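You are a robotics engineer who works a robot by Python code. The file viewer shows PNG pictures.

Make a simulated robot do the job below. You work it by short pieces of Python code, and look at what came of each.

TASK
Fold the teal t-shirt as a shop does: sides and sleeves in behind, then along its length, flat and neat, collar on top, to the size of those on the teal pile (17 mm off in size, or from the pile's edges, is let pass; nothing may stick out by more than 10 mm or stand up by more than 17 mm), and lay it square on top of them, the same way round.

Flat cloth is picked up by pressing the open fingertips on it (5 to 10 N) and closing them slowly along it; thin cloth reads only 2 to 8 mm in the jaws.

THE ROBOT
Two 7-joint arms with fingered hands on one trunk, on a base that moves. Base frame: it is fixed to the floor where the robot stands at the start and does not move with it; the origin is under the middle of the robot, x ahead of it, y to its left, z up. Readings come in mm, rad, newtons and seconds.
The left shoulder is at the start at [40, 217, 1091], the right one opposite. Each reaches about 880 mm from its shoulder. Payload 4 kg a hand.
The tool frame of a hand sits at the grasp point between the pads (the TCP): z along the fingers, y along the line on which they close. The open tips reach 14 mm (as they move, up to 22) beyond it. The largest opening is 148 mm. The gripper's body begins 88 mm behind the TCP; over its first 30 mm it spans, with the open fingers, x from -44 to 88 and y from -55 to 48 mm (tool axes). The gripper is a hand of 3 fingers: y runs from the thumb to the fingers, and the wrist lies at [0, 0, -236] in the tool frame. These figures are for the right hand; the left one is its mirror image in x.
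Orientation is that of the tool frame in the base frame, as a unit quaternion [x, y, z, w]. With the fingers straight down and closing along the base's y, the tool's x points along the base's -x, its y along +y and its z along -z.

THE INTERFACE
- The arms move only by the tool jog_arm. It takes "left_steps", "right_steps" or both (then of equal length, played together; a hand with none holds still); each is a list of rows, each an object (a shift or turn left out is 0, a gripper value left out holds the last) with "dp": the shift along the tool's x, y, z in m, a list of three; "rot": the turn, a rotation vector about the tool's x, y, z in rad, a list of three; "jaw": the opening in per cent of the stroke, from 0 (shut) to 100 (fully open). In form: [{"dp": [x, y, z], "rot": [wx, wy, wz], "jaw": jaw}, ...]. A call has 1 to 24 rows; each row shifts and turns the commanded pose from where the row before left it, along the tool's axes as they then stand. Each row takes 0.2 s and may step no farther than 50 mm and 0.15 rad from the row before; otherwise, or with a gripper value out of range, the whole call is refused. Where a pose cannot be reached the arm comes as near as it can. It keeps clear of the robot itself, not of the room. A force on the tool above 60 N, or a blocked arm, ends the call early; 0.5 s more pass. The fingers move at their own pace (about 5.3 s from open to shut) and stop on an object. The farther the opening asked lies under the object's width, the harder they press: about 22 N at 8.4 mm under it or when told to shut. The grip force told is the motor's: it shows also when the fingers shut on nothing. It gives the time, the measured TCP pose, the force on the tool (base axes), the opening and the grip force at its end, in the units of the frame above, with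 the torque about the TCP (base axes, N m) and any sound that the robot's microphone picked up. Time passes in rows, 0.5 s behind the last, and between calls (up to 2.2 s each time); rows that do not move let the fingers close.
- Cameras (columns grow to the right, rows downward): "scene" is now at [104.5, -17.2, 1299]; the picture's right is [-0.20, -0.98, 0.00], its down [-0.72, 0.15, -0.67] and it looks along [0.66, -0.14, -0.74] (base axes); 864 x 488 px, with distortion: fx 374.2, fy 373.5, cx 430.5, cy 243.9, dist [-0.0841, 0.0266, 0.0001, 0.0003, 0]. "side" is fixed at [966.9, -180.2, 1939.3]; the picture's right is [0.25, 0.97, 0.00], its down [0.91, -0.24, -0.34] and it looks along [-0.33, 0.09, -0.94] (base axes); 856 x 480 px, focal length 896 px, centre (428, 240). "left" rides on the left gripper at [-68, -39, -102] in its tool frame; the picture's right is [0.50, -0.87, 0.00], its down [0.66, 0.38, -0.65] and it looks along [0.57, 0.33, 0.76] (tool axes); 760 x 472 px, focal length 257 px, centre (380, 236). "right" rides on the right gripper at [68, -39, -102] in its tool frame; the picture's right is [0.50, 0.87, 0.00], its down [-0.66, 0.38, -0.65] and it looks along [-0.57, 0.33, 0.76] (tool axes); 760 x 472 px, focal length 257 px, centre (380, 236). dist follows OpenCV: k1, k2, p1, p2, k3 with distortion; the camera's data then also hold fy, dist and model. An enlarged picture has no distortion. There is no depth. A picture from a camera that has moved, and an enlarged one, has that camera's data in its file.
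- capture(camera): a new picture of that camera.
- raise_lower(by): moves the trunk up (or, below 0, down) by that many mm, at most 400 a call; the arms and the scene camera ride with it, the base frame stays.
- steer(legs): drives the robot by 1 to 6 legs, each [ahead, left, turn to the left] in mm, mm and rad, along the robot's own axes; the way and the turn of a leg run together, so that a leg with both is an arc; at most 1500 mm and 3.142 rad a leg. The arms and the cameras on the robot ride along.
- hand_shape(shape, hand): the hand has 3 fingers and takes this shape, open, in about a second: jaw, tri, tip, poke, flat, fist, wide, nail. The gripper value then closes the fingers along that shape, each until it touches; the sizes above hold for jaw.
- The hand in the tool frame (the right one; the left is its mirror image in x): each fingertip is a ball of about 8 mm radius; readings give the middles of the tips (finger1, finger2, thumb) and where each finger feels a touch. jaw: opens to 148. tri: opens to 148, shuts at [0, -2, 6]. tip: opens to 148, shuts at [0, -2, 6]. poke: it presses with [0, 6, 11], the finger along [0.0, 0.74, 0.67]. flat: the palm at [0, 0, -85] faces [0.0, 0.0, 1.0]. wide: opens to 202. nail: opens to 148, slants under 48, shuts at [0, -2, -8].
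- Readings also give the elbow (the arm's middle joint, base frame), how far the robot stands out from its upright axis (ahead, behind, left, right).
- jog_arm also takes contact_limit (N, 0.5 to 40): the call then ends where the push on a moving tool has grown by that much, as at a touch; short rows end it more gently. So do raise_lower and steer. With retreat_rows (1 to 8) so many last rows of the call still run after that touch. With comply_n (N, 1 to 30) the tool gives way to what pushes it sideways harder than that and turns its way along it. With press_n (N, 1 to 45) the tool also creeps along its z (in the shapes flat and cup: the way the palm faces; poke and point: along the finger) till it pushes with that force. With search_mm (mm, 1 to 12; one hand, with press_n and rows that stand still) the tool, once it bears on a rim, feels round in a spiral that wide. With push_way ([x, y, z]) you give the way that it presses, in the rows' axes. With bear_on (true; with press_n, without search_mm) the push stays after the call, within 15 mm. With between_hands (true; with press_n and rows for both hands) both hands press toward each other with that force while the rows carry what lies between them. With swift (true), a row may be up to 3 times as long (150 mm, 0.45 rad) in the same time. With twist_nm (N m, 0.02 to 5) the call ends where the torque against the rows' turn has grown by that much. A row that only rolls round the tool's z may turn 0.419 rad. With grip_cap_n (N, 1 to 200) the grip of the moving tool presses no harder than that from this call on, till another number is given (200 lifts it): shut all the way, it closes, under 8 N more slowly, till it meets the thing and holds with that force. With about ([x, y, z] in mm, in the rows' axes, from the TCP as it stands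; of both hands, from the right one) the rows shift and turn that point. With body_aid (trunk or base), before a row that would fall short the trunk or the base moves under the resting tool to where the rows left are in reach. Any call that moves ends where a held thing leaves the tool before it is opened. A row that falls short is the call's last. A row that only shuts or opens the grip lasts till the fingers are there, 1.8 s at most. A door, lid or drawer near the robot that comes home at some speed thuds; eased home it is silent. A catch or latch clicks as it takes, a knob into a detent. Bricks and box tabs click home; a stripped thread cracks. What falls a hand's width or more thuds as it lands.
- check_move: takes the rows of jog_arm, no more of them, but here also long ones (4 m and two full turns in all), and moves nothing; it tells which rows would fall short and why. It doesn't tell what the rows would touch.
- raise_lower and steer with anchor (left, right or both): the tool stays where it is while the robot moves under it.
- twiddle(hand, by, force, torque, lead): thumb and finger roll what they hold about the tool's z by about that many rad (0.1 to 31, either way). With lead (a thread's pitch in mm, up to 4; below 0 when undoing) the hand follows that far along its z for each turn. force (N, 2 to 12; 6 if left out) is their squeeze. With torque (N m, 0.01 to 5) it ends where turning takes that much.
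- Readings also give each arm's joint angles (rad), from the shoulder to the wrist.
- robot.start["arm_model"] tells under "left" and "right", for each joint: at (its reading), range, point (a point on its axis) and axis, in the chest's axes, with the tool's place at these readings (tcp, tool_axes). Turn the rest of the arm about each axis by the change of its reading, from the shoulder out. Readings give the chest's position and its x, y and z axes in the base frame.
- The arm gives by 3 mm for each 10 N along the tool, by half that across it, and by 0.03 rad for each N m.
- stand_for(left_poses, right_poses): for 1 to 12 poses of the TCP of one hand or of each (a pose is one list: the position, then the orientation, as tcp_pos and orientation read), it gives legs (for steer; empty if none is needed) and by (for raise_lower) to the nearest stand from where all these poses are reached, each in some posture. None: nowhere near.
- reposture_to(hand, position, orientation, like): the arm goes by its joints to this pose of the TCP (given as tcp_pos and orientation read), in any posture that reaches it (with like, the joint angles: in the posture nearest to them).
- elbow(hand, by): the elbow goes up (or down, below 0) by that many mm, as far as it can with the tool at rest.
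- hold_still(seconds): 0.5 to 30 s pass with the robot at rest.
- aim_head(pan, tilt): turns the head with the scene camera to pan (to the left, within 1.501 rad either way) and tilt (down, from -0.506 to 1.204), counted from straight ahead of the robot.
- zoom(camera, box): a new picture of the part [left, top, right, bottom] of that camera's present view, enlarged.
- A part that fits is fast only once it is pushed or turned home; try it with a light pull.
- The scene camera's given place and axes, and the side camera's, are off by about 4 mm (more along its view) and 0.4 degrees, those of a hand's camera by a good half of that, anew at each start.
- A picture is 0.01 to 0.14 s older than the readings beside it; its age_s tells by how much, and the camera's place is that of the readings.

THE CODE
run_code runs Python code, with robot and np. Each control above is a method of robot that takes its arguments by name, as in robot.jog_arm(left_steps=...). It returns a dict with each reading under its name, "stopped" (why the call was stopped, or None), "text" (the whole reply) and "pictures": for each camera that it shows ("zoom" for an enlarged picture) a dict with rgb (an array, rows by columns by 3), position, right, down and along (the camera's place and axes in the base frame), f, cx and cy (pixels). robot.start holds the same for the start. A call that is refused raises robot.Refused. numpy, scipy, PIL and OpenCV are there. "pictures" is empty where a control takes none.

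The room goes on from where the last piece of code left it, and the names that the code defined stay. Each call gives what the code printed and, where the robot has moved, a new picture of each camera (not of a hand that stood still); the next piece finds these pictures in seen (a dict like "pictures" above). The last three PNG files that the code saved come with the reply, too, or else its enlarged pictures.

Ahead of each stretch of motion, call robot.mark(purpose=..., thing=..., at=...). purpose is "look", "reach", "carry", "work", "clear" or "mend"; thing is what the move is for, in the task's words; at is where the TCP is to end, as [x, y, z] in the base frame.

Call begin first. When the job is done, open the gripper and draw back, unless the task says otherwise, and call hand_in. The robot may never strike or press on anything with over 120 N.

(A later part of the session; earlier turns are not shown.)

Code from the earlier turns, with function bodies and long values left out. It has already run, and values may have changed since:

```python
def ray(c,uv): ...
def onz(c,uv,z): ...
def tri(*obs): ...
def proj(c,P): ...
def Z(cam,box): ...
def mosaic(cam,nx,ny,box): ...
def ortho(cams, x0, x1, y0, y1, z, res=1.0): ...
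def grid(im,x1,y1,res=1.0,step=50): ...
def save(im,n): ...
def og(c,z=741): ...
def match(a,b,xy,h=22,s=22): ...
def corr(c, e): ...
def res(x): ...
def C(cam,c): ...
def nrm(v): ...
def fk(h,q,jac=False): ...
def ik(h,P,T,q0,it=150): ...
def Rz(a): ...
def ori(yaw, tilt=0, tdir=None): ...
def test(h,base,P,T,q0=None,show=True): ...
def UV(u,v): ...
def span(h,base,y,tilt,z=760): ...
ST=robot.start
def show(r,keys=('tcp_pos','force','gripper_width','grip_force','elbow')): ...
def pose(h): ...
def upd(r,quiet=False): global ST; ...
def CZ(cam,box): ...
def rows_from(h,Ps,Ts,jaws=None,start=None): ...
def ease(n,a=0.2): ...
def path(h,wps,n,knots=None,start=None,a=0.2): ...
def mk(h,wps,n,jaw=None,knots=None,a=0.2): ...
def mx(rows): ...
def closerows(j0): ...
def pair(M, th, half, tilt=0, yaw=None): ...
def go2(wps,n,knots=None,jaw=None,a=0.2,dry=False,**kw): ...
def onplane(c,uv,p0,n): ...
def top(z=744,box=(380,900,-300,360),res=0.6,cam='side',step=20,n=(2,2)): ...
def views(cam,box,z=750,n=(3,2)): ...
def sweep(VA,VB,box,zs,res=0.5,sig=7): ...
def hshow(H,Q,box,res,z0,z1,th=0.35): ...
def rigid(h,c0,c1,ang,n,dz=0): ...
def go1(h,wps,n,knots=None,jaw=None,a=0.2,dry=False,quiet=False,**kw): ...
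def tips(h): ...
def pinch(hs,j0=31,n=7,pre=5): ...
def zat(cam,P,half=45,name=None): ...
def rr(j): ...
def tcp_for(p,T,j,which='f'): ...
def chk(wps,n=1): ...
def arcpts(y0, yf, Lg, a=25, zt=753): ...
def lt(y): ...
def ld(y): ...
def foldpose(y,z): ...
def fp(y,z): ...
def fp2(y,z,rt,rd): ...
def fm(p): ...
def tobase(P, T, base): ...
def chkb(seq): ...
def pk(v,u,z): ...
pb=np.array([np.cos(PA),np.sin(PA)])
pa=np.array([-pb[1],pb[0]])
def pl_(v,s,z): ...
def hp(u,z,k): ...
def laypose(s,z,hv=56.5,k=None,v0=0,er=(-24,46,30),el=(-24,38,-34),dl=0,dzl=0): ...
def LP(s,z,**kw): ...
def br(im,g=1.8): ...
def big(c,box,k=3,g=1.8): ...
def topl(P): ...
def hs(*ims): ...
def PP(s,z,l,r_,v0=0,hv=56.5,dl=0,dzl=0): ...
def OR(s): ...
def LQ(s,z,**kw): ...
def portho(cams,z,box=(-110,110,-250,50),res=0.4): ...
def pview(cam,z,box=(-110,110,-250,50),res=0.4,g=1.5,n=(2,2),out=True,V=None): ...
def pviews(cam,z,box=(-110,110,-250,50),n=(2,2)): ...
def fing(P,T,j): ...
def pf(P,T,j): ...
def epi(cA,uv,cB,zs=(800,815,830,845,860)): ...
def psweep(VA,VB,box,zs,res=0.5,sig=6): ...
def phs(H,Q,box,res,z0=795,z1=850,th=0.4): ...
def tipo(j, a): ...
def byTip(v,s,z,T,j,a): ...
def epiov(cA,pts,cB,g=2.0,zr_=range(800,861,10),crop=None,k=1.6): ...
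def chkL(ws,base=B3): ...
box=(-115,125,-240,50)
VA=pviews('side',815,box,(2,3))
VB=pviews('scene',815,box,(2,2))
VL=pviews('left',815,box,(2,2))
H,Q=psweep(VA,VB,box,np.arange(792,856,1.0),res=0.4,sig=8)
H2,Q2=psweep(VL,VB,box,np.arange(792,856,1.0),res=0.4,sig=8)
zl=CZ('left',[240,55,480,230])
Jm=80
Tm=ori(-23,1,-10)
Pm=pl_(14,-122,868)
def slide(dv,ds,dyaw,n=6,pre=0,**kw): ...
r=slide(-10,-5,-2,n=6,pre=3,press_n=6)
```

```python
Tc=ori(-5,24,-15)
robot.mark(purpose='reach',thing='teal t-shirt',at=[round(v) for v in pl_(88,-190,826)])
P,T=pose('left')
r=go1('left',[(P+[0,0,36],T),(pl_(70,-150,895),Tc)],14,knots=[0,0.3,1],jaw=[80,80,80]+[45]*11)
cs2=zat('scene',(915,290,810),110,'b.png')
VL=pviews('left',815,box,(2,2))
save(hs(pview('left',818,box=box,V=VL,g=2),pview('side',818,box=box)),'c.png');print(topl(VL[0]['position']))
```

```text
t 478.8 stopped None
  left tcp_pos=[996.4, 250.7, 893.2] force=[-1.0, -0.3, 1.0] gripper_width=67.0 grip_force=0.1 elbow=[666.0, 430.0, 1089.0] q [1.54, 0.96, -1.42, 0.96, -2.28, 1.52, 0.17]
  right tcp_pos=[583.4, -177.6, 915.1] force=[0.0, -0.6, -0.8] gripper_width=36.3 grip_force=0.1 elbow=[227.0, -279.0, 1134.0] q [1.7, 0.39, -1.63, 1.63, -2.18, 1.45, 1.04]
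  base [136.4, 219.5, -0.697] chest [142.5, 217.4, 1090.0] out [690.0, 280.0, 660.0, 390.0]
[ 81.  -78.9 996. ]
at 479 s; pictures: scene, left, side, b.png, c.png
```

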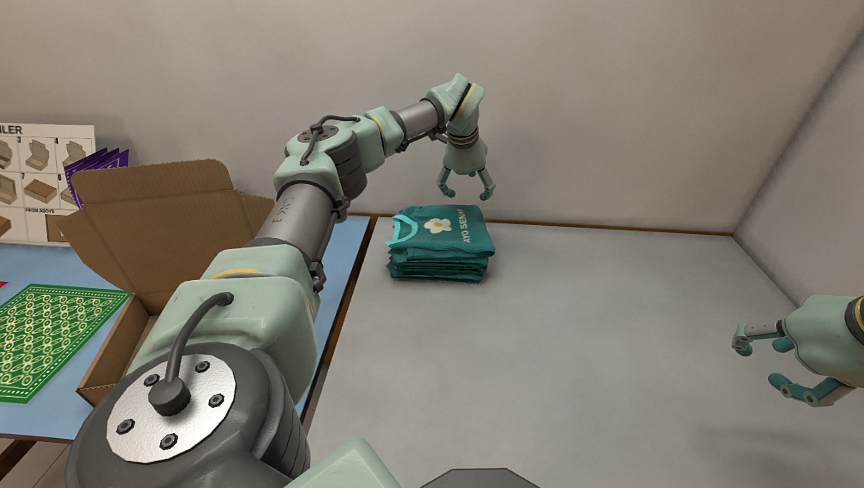

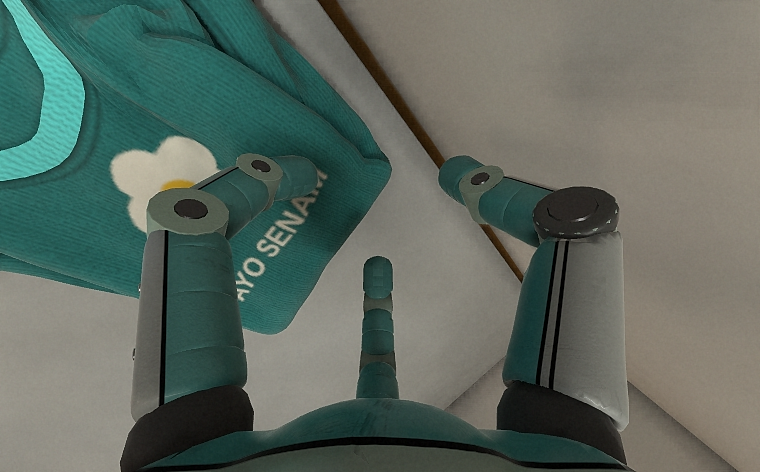

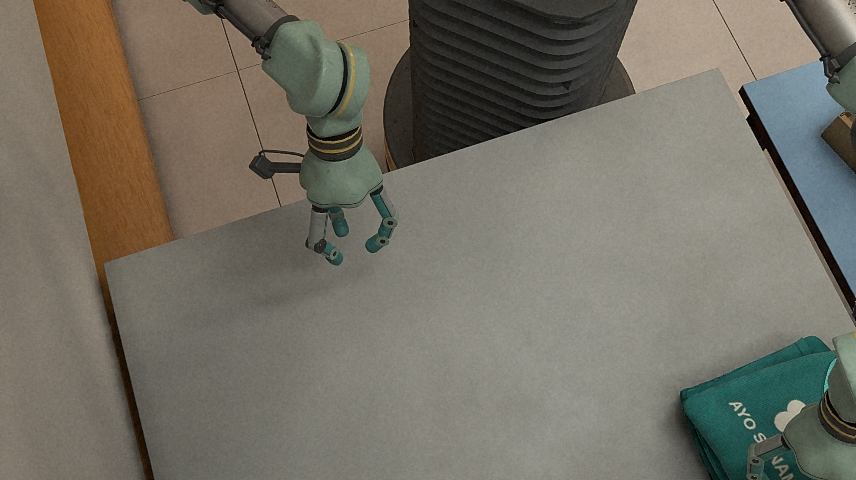

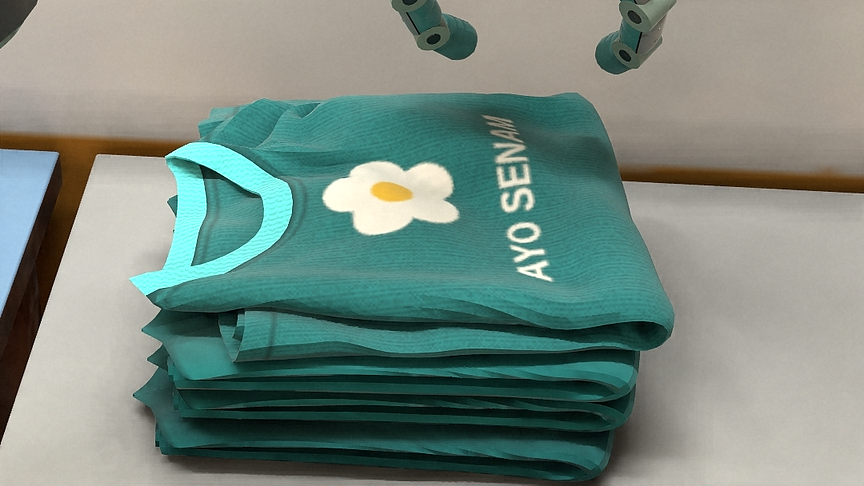

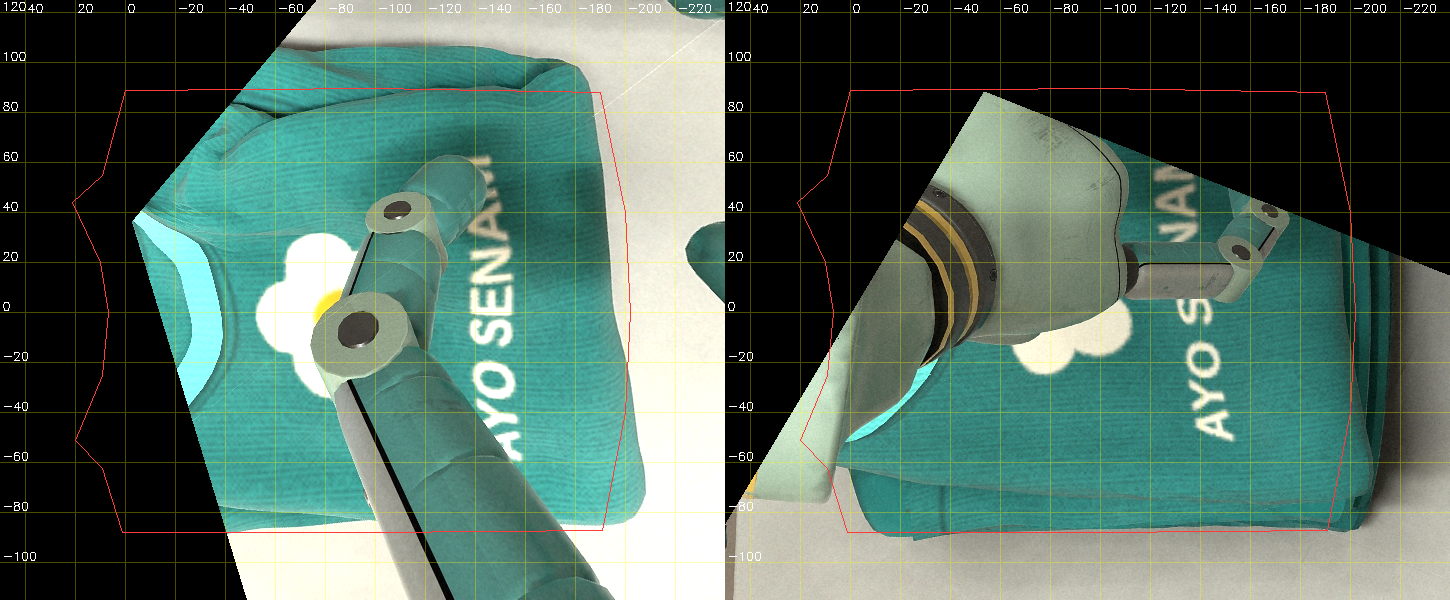

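```python
Tc=ori(5,24,17);Jc=34
Pc=pl_(86,-178,830)
print([topl(Pc+Tc@tipo(Jc,a)) for a in (30,150,270)])
print(chk([((Pc,Tc),pose('right')),((Pc-[0,0,8],Tc),pose('right')),((pl_(72,-205,826),ori(-2,24,15)),pose('right'))]).split('\n')[0])
r=go1('left',[(Pc+[0,0,26],Tc),(Pc,Tc)],10,knots=[0,0.6,1],jaw=Jc)
if r:
    print([topl(p) for p in tips('left')])
    zl=CZ('left',[230,60,530,330]);save(br(zl['rgb'],2.0),'a.png')
    js=[31,28,25,22,19,16,13,10,6,0,0,0]
    rows=rows_from('left',[Pc-[0,0,min(7,0.75*(i+1))] for i in range(len(js))],[Tc]*len(js),js)
    r=upd(robot.jog_arm(left_steps=rows))
    print([topl(p) for p in tips('left')],ST['left_fingertips'])
    zl=CZ('left',[230,60,530,330]);save(br(zl['rgb'],2.0),'b.png')
    cs2=zat('scene',(915,290,810),110,'c.png')
```

```text
[array([  72.8, -205.2,  815.5]), array([  73.8, -148.3,  820.4]), array([ 118.6, -179.2,  837.6])]
every row is in reach
t 482.1 stopped None
  left tcp_pos=[1018.7, 227.9, 830.3] force=[1.0, -0.5, 1.8] gripper_width=49.6 grip_force=0.2 elbow=[670.0, 320.0, 1066.0] q [1.48, 0.66, -1.5, 0.52, -2.38, 1.48, 0.26]
  right tcp_pos=[583.4, -177.6, 915.1] force=[0.0, -0.3, -0.3] gripper_width=36.3 grip_force=0.0 elbow=[227.0, -278.0, 1134.0] q [1.7, 0.38, -1.63, 1.63, -2.18, 1.45, 1.04]
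  base [136.4, 219.5, -0.697] chest [142.4, 216.9, 1090.0] out [720.0, 280.0, 630.0, 390.0]
[array([  75.6, -148.3,  821.1]), array([  74.5, -203.7,  816.7]), array([ 120.8, -177.5,  838.5])]
t 485.9 stopped None
  left tcp_pos=[1016.8, 226.0, 822.6] force=[0.6, -1.0, 2.4] gripper_width=12.7 grip_force=21.8 elbow=[670.0, 325.0, 1061.0] q [1.47, 0.68, -1.5, 0.56, -2.38, 1.46, 0.3]
  right tcp_pos=[583.3, -177.9, 915.0] force=[0.1, -0.3, -0.7] gripper_width=36.3 grip_force=0.0 elbow=[227.0, -278.0, 1134.0] q [1.7, 0.38, -1.63, 1.63, -2.18, 1.45, 1.04]
  base [136.4, 219.5, -0.697] chest [142.3, 216.7, 1090.0] out [710.0, 280.0, 630.0, 390.0]
[array([  87. , -170.7,  821.1]), array([  83.9, -186.7,  818.5]), array([  95.2, -179.7,  823.6])] [[-7.9, -0.7, 2.7], [8.4, 2.4, 2.6], [0.8, -9.6, 3.1]]
at 486 s; pictures: scene, left, side, a.png, b.png, c.png
```

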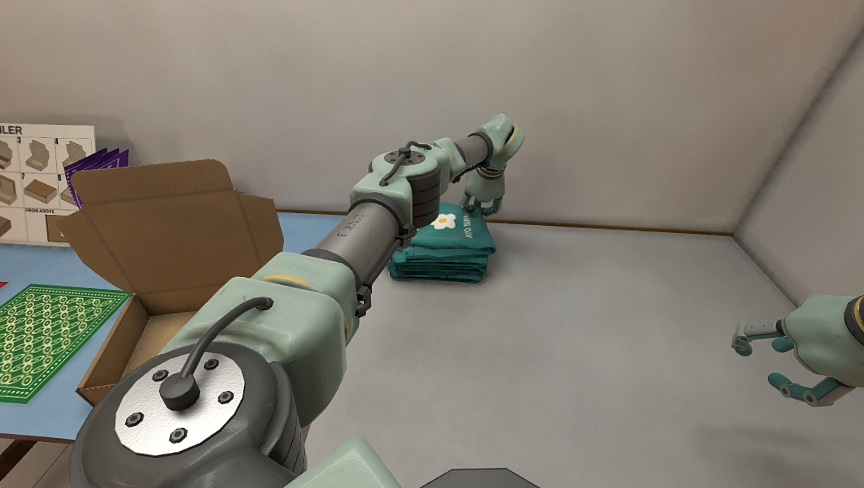

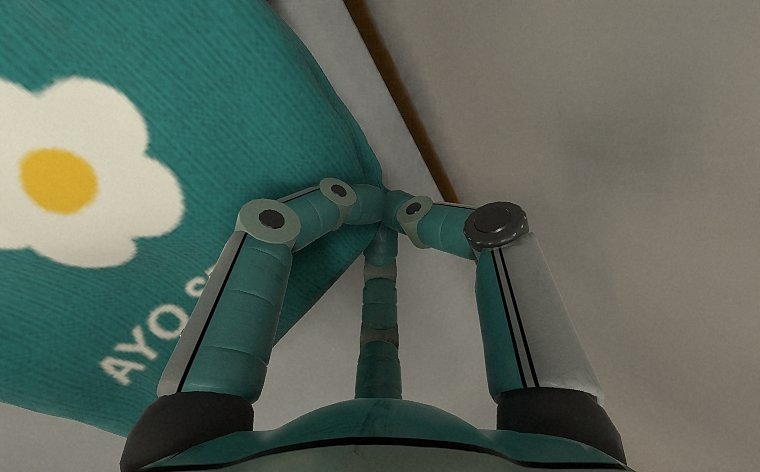

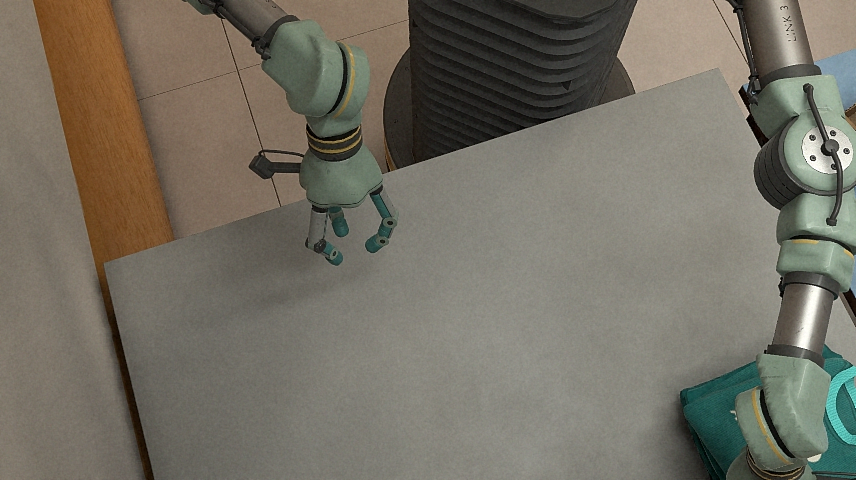

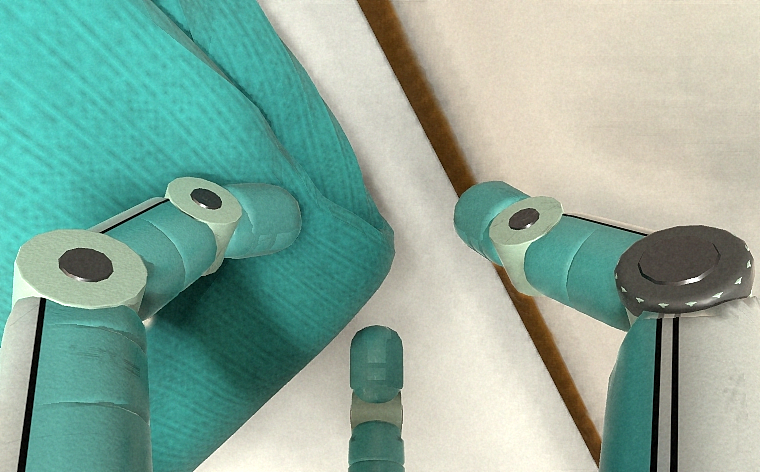

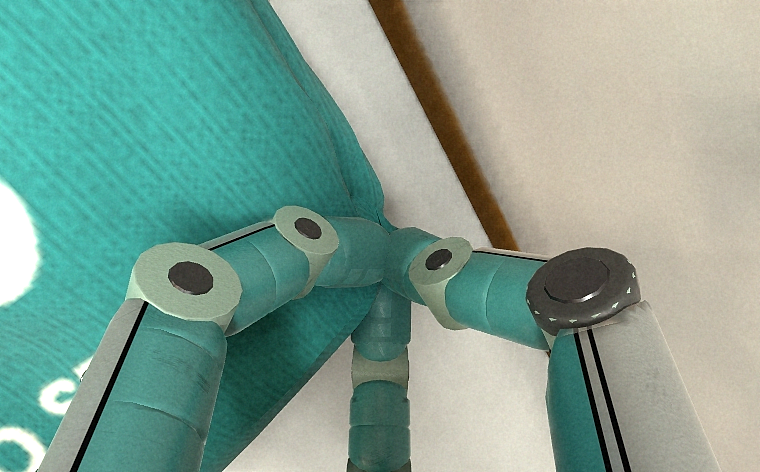

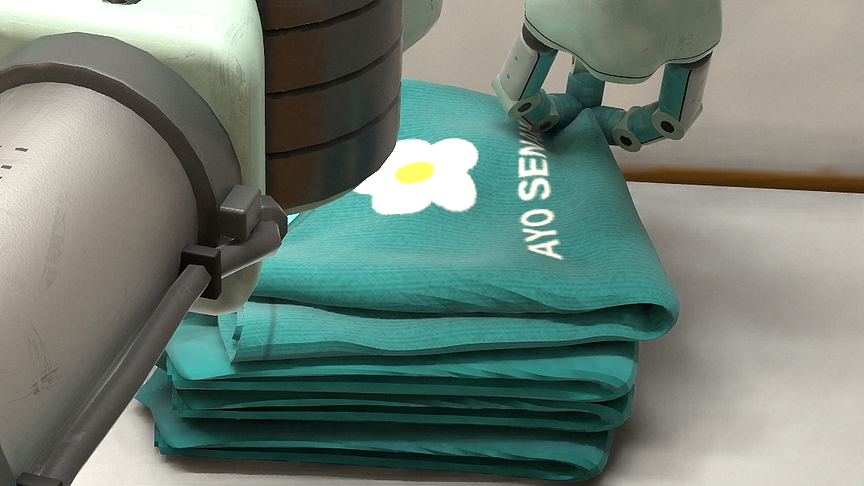

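```python
robot.mark(purpose='work',thing='teal t-shirt',at=[round(v) for v in pl_(68,-191,826)])
r=go1('left',[(pl_(80,-185,828),ori(2,23,16)),(pl_(68,-191,826),ori(-2,22,15))],8)
zl=CZ('left',[100,0,560,330]);save(br(zl['rgb'],2.0),'a.png')
cs2=zat('scene',(915,290,810),110,'b.png')
save(pview('side',818,box=box,res=0.4),'c.png')
```

```text
t 488.8 stopped None
  left tcp_pos=[1002.1, 212.3, 826.2] force=[0.9, 0.5, 0.8] gripper_width=12.7 grip_force=21.8 elbow=[671.0, 332.0, 1066.0] q [1.48, 0.7, -1.52, 0.64, -2.36, 1.52, 0.22]
  right tcp_pos=[583.4, -177.6, 915.1] force=[0.2, -0.5, -0.7] gripper_width=36.3 grip_force=0.1 elbow=[227.0, -278.0, 1134.0] q [1.7, 0.39, -1.63, 1.63, -2.18, 1.45, 1.04]
  base [136.4, 219.5, -0.697] chest [142.5, 217.0, 1090.0] out [710.0, 280.0, 620.0, 390.0]
at 489 s; pictures: scene, left, side, a.png, b.png, c.png
```

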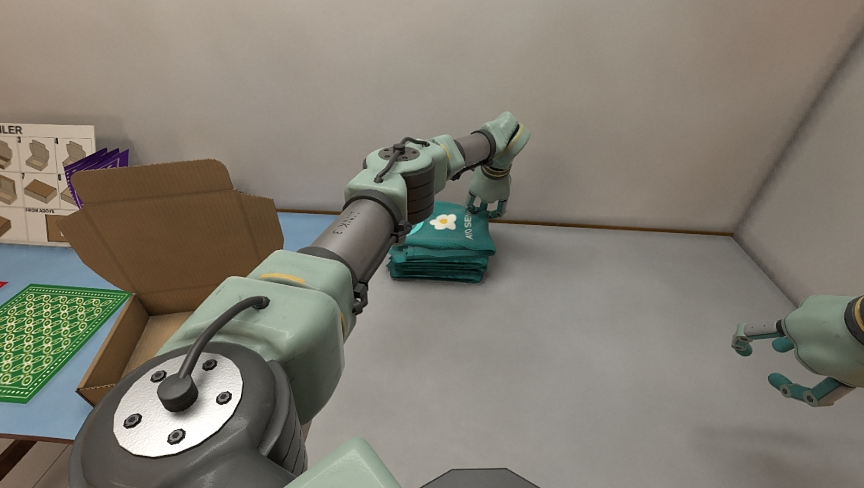

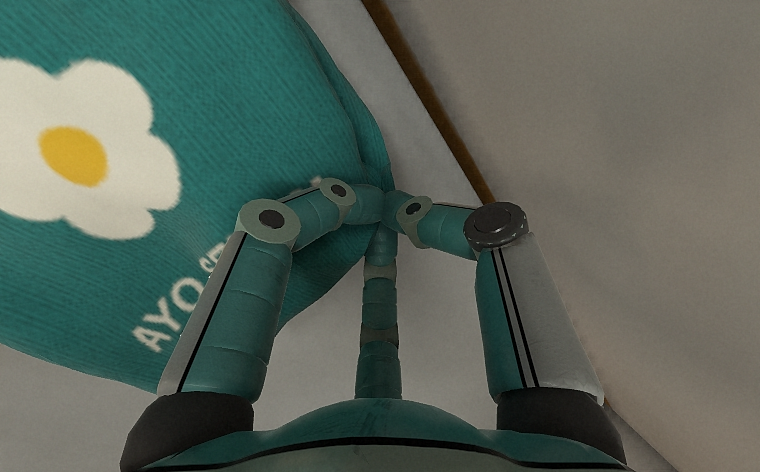

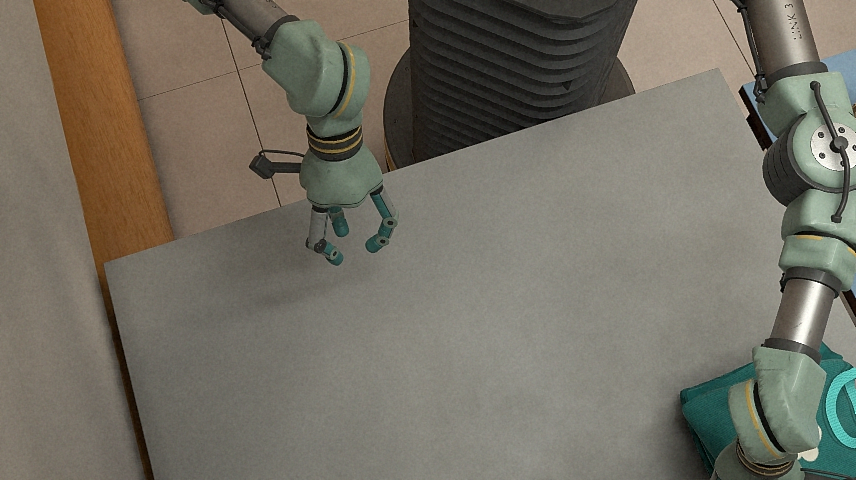

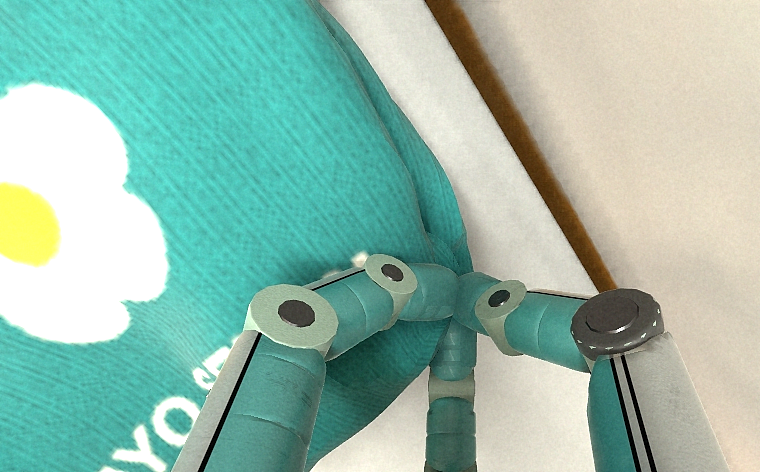

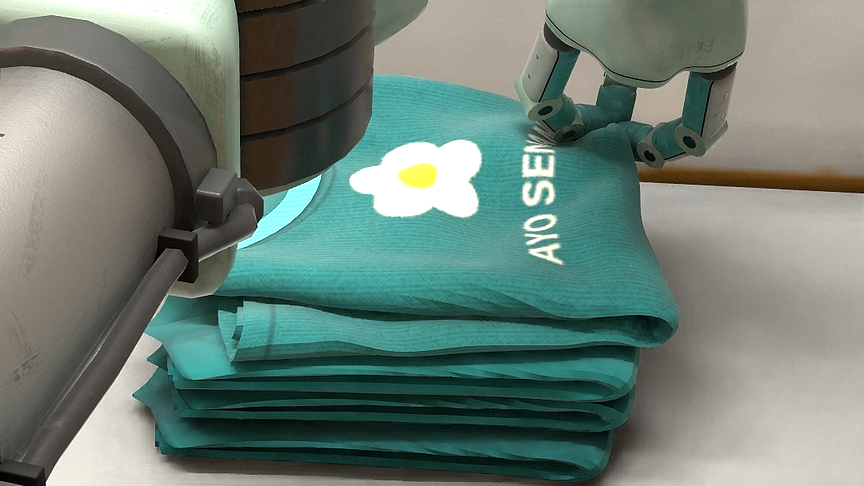

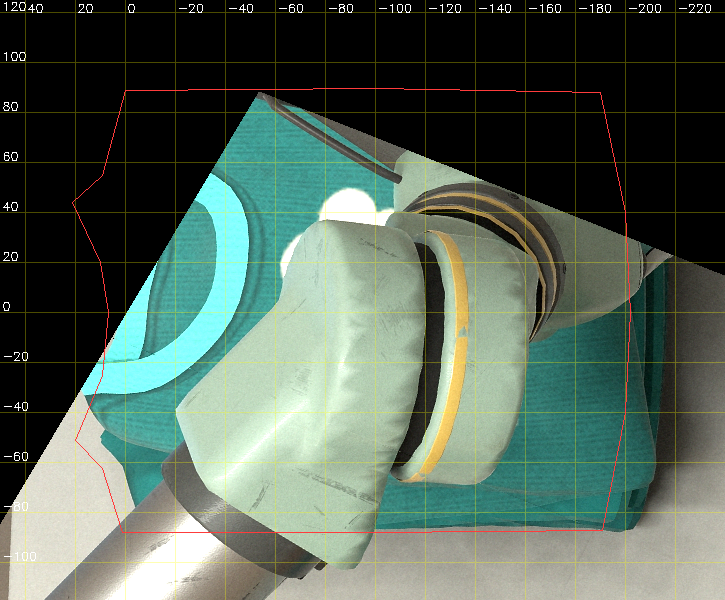

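```python
P,T=pose('left')
robot.mark(purpose='clear',thing='teal t-shirt',at=[round(v) for v in pl_(-40,-160,905)])
w=[(P+[0,-2,7],T),(P+[-2,-4,45],T),(pl_(-30,-165,915),ori(-20,6,0))]
n=19
r=go1('left',w,n,knots=[0,0.3,0.52,1],jaw=list(np.minimum(45,np.arange(1,n+1)*3.8)),a=0.12)
cs2=zat('scene',(915,290,810),110,'b.png')
VL=pviews('left',815,box,(2,2))
save(hs(pview('left',820,box=box,V=VL,g=2),pview('side',818,box=box)),'c.png');print(topl(VL[0]['position']))
```

```text
t 493.6 stopped None
  left tcp_pos=[899.6, 225.6, 915.1] force=[0.1, -0.1, -0.1] gripper_width=66.0 grip_force=0.1 elbow=[666.0, 419.0, 1124.0] q [1.71, 0.93, -1.61, 1.1, -2.24, 1.95, -0.12]
  right tcp_pos=[583.4, -177.6, 915.1] force=[0.0, -0.3, -0.3] gripper_width=36.3 grip_force=0.0 elbow=[227.0, -279.0, 1134.0] q [1.7, 0.39, -1.63, 1.63, -2.18, 1.45, 1.04]
  base [136.4, 219.5, -0.697] chest [142.4, 217.3, 1090.0] out [650.0, 280.0, 590.0, 390.0]
[  23.6 -121.1 1020.9]
at 494 s; pictures: scene, left, side, b.png, c.png
```

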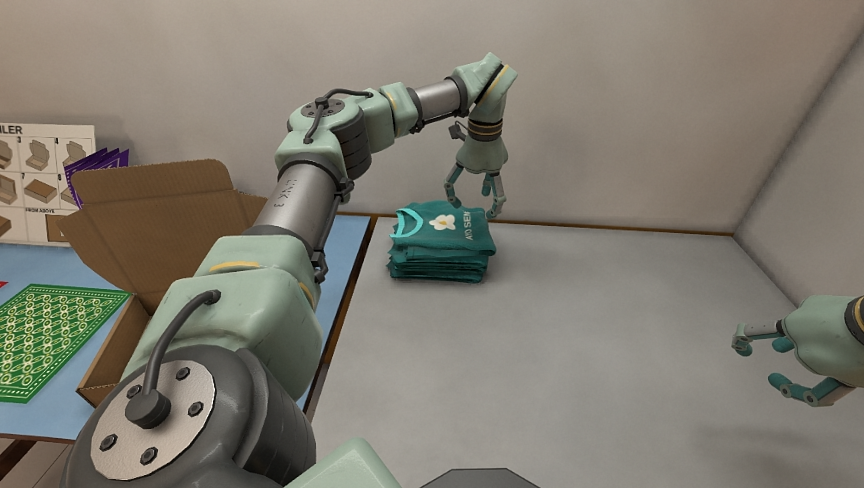

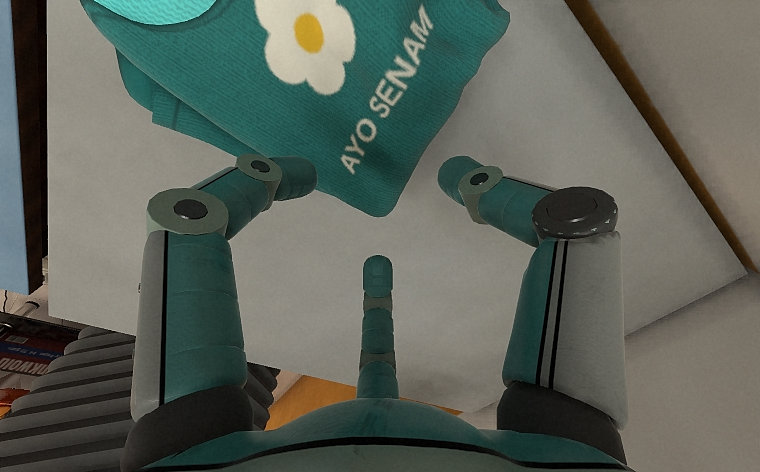

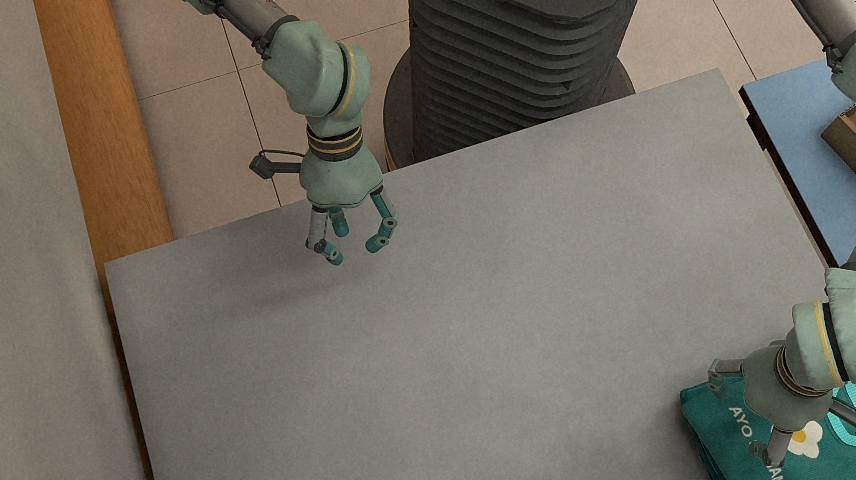

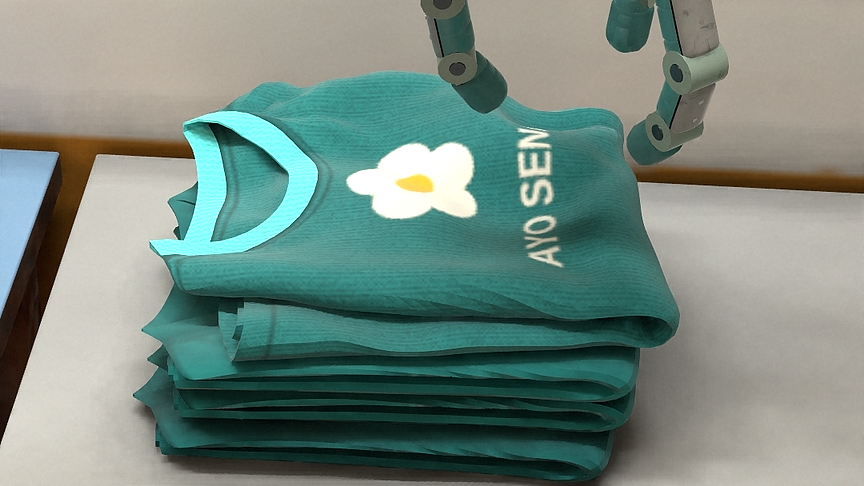

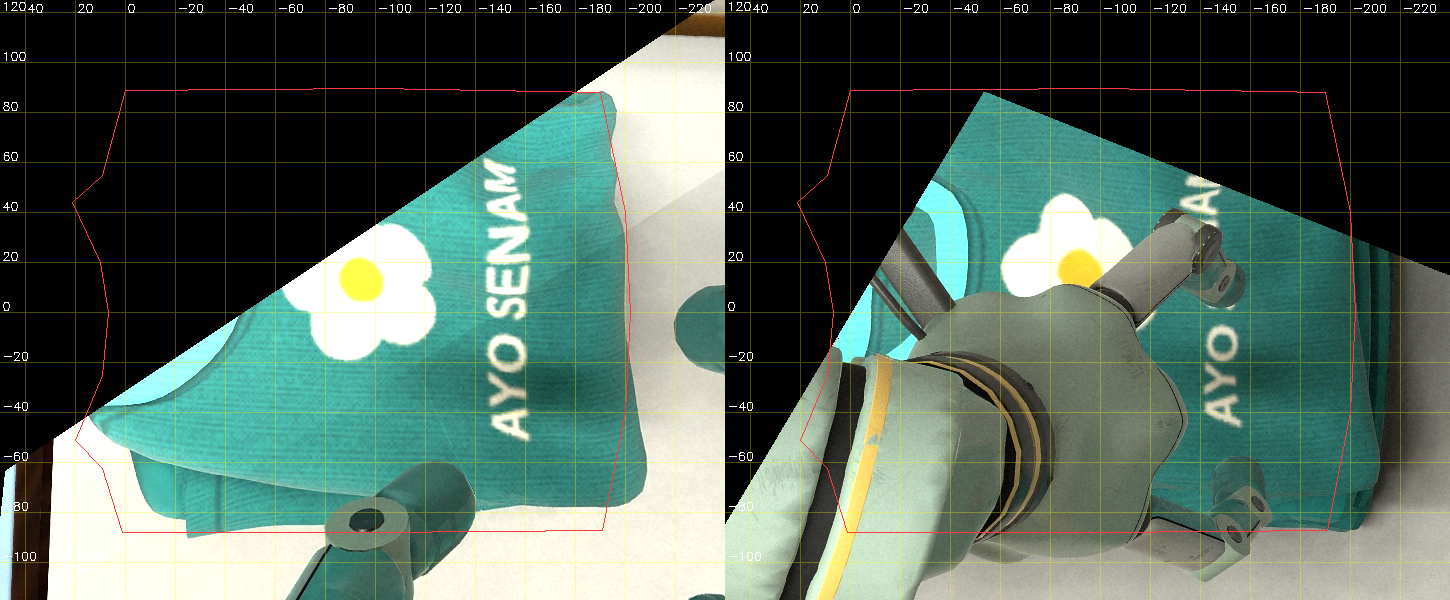

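```python
cs3=zat('scene',(865,375,815),38,'a.png')
zl=CZ('left',[60,0,260,150]);save(br(zl['rgb'],2.0),'b.png')
cd3=zat('side',(860,375,815),35,'c.png')
```

```text
at 494 s; pictures: a.png, b.png, c.png
```

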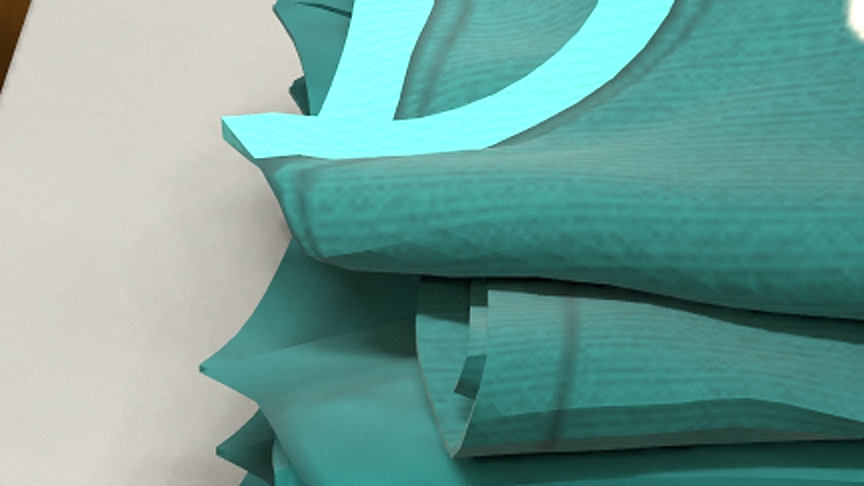

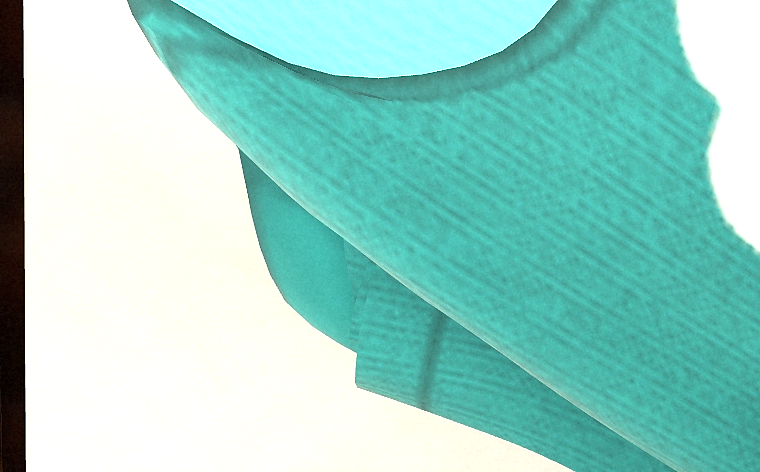

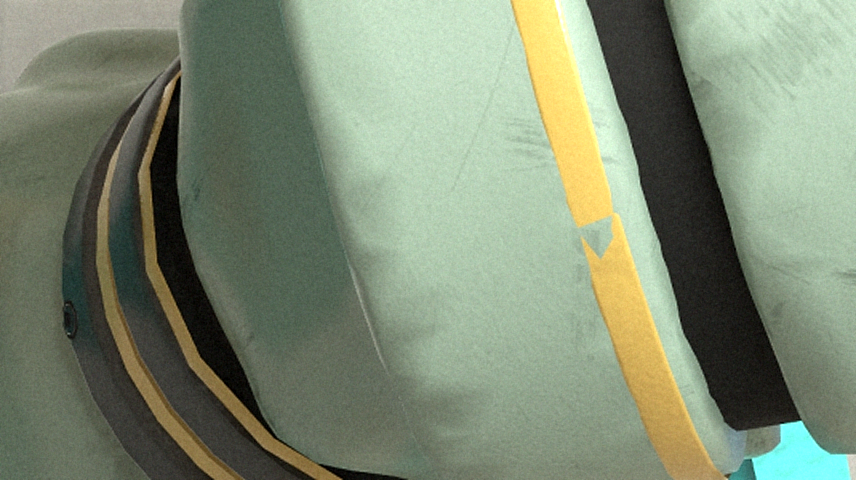

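```python
Tn=ori(37,28,-23);Jn=24
Pn=pl_(-72,16,858)
robot.mark(purpose='reach',thing='teal t-shirt',at=[round(v) for v in pl_(-48,-2,828)])
print([topl(pl_(-48,-2,828)+Tn@tipo(Jn,a)) for a in (30,150,270)])
r=go1('left',[(pl_(-60,-50,900),ori(15,18,-20)),(Pn,Tn)],14,jaw=Jn)
if r:
    zl=CZ('left',[260,60,560,300]);save(br(zl['rgb'],2.0),'a.png')
    save(epiov(cs3,{'T':(222,118),'R':(255,158),'S':(285,215),'C':(305,255),'U':(350,270),'H':(452,458),'V':(420,275),'W':(560,280)},zl,zr_=range(800,841,5)),'b.png')
```

```text
[array([-46.9, -28.2, 828.7]), array([-65.1,   7.8, 810.7]), array([-24.8,  10.1, 828.7])]
t 496.9 stopped None
  left tcp_pos=[837.2, 400.3, 858.6] force=[-0.4, -1.6, 1.0] gripper_width=35.0 grip_force=0.0 elbow=[538.0, 644.0, 1094.0] q [1.38, 1.66, -1.47, 1.88, -2.19, 1.25, 1.29]
  right tcp_pos=[583.3, -177.6, 915.1] force=[-0.2, -0.6, -0.5] gripper_width=36.3 grip_force=0.1 elbow=[227.0, -279.0, 1133.0] q [1.7, 0.38, -1.63, 1.63, -2.17, 1.45, 1.04]
  base [136.4, 219.5, -0.697] chest [141.6, 218.6, 1090.0] out [650.0, 280.0, 650.0, 390.0]
at 497 s; pictures: scene, left, side, a.png, b.png
```

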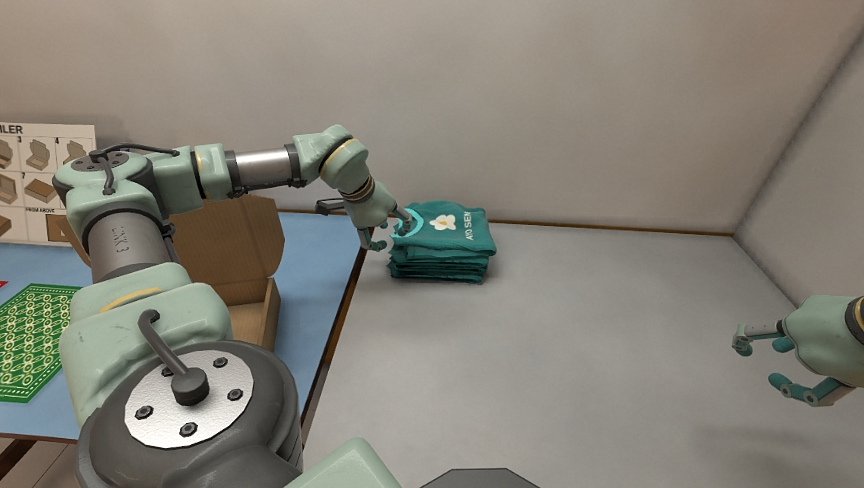

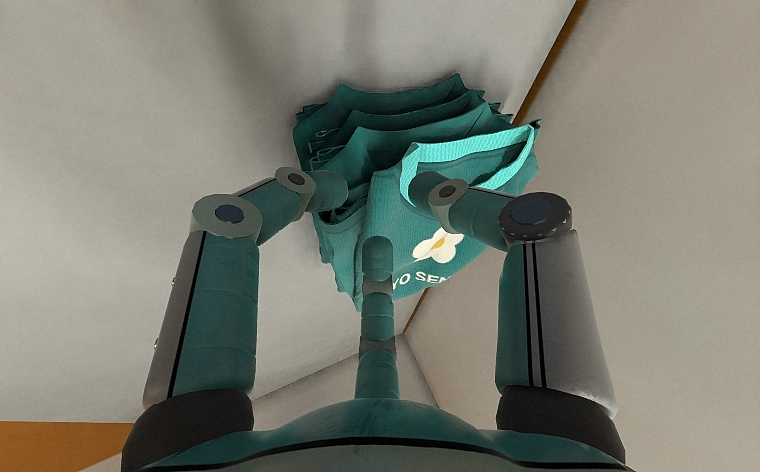

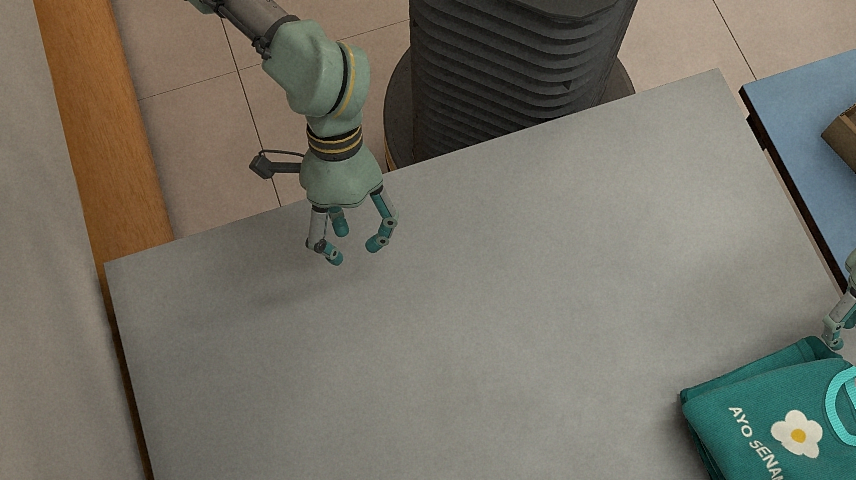

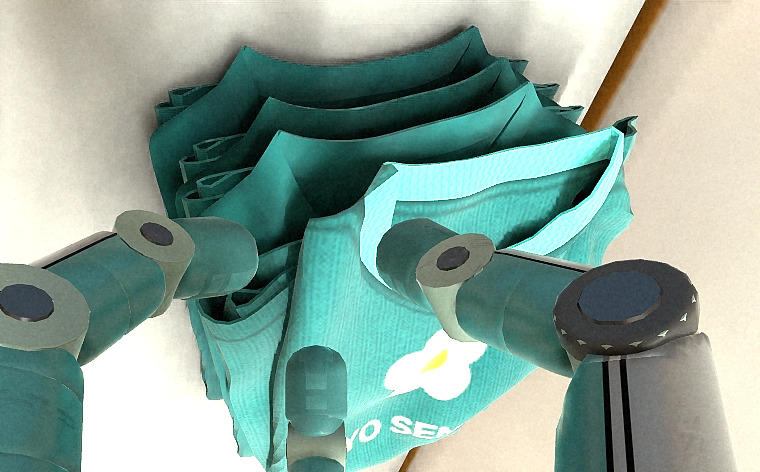

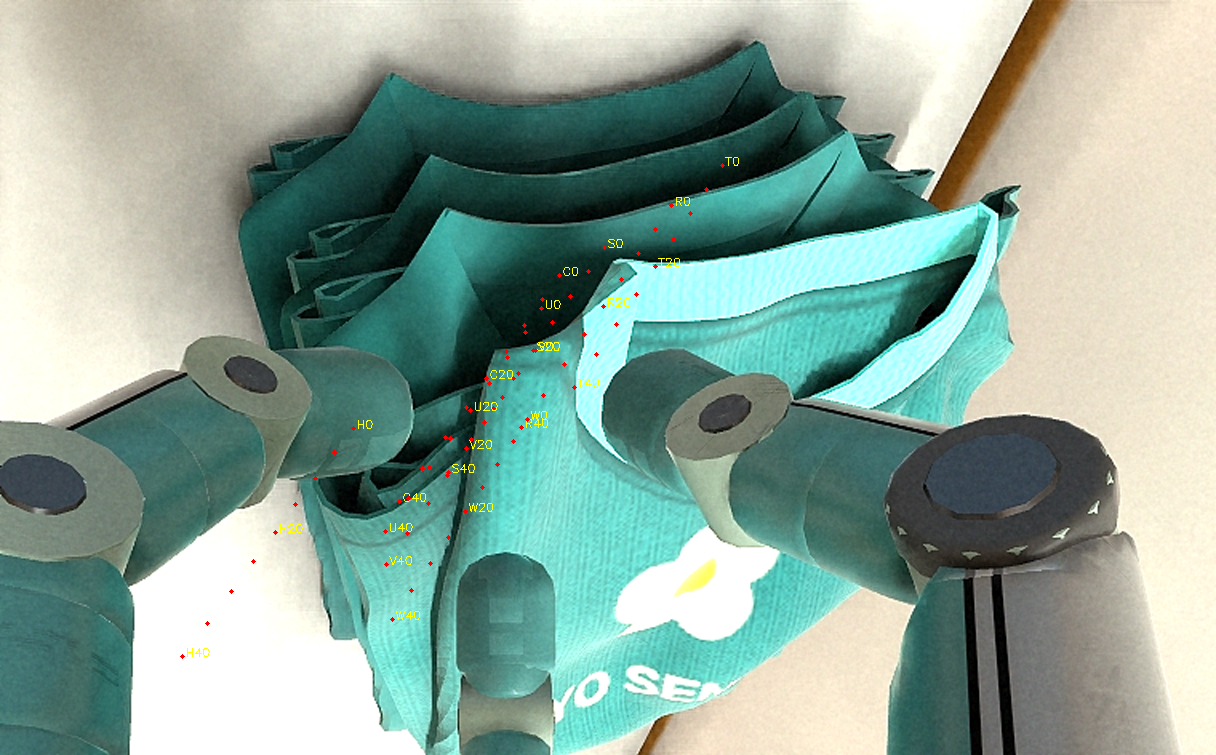

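```python
Cc=topl(tri((cs3,(305,255)),(zl,(309,219)))[0]);Rr=topl(tri((cs3,(255,158)),(zl,(364,197)))[0]);print(Cc,Rr,topl(tri((cs3,(222,118)),(zl,(392,163)))[0]))
Tn=ori(37,27,-23)
G=np.array([Cc[0]+7,Cc[1]-6])
d=np.array([np.cos(np.radians(150)),np.sin(np.radians(150))])
print(G,[topl(pl_(*G,826.5)+Tn@tipo(Jn,a)) for a in (30,150,270)])
```

```text
[-53.9   7.  815.4] [-38.7  16.3 822.1] [-28.1  23.4 820.1]
[-46.9   1. ] [array([-45.7, -25.2, 826.9]), array([-64.2,  11. , 809.6]), array([-23.7,  13.1, 826.9])]
at 497 s; pictures: none, as the robot has not moved
```

```python
Tn=ori(37,35,-23);Jn=19
w=[(pl_(-68,13,834),Tn),(pl_(-60,7,827),Tn),(pl_(-49,0,827),Tn)]
r=go1('left',w,10,knots=[0,0.45,0.7,1],jaw=Jn)
print([topl(p) for p in tips('left')])
zl=CZ('left',[260,110,500,330]);save(br(zl['rgb'],2.0),'a.png')
js=[16,13,10,6,0,0,0]
t=np.minimum(1,np.arange(1,8)/4)
rows=rows_from('left',[pl_(-49+5*k,0-3*k,827-3*k) for k in t],[Tn]*7,js)
r=upd(robot.jog_arm(left_steps=rows))
print([topl(p) for p in tips('left')],ST['left_fingertips'])
zl=CZ('left',[260,110,500,330]);save(br(zl['rgb'],2.0),'b.png')
cs3=zat('scene',(880,360,815),60,'c.png')
```

```text
t 499.9 stopped None
  left tcp_pos=[862.8, 387.6, 826.9] force=[-2.3, -1.1, 2.4] gripper_width=27.3 grip_force=0.1 elbow=[547.0, 637.0, 1089.0] q [1.33, 1.63, -1.56, 1.84, -2.27, 0.97, 1.49]
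  right tcp_pos=[583.2, -177.6, 915.2] force=[-0.1, -0.4, -0.5] gripper_width=36.3 grip_force=0.0 elbow=[227.0, -278.0, 1133.0] q [1.7, 0.38, -1.63, 1.63, -2.17, 1.45, 1.04]
  base [136.4, 219.5, -0.697] chest [141.4, 218.5, 1090.0] out [650.0, 280.0, 650.0, 390.0]
[array([-60.7,   7.9, 809.1]), array([-46.9, -22.4, 828. ]), array([-27.2,  10. , 828.6])]
t 502.2 stopped None
  left tcp_pos=[867.7, 384.4, 823.5] force=[-1.1, -1.4, 1.4] gripper_width=12.4 grip_force=18.7 elbow=[551.0, 634.0, 1087.0] q [1.32, 1.61, -1.57, 1.83, -2.28, 0.96, 1.51]
  right tcp_pos=[583.3, -177.6, 915.1] force=[-0.2, -0.6, -0.4] gripper_width=36.3 grip_force=0.0 elbow=[227.0, -279.0, 1133.0] q [1.7, 0.38, -1.63, 1.63, -2.17, 1.45, 1.04]
  base [136.4, 219.5, -0.697] chest [141.7, 218.5, 1090.0] out [650.0, 280.0, 660.0, 390.0]
[array([-46.7,  -2.2, 818.5]), array([-43.5, -11. , 824.3]), array([-33.5,   1.5, 823. ])] [[-4.5, 3.4, 2.2], [6.5, 3.9, 1.6], [-0.4, -10.4, 4.0]]
at 502 s; pictures: scene, left, side, a.png, b.png, c.png
```

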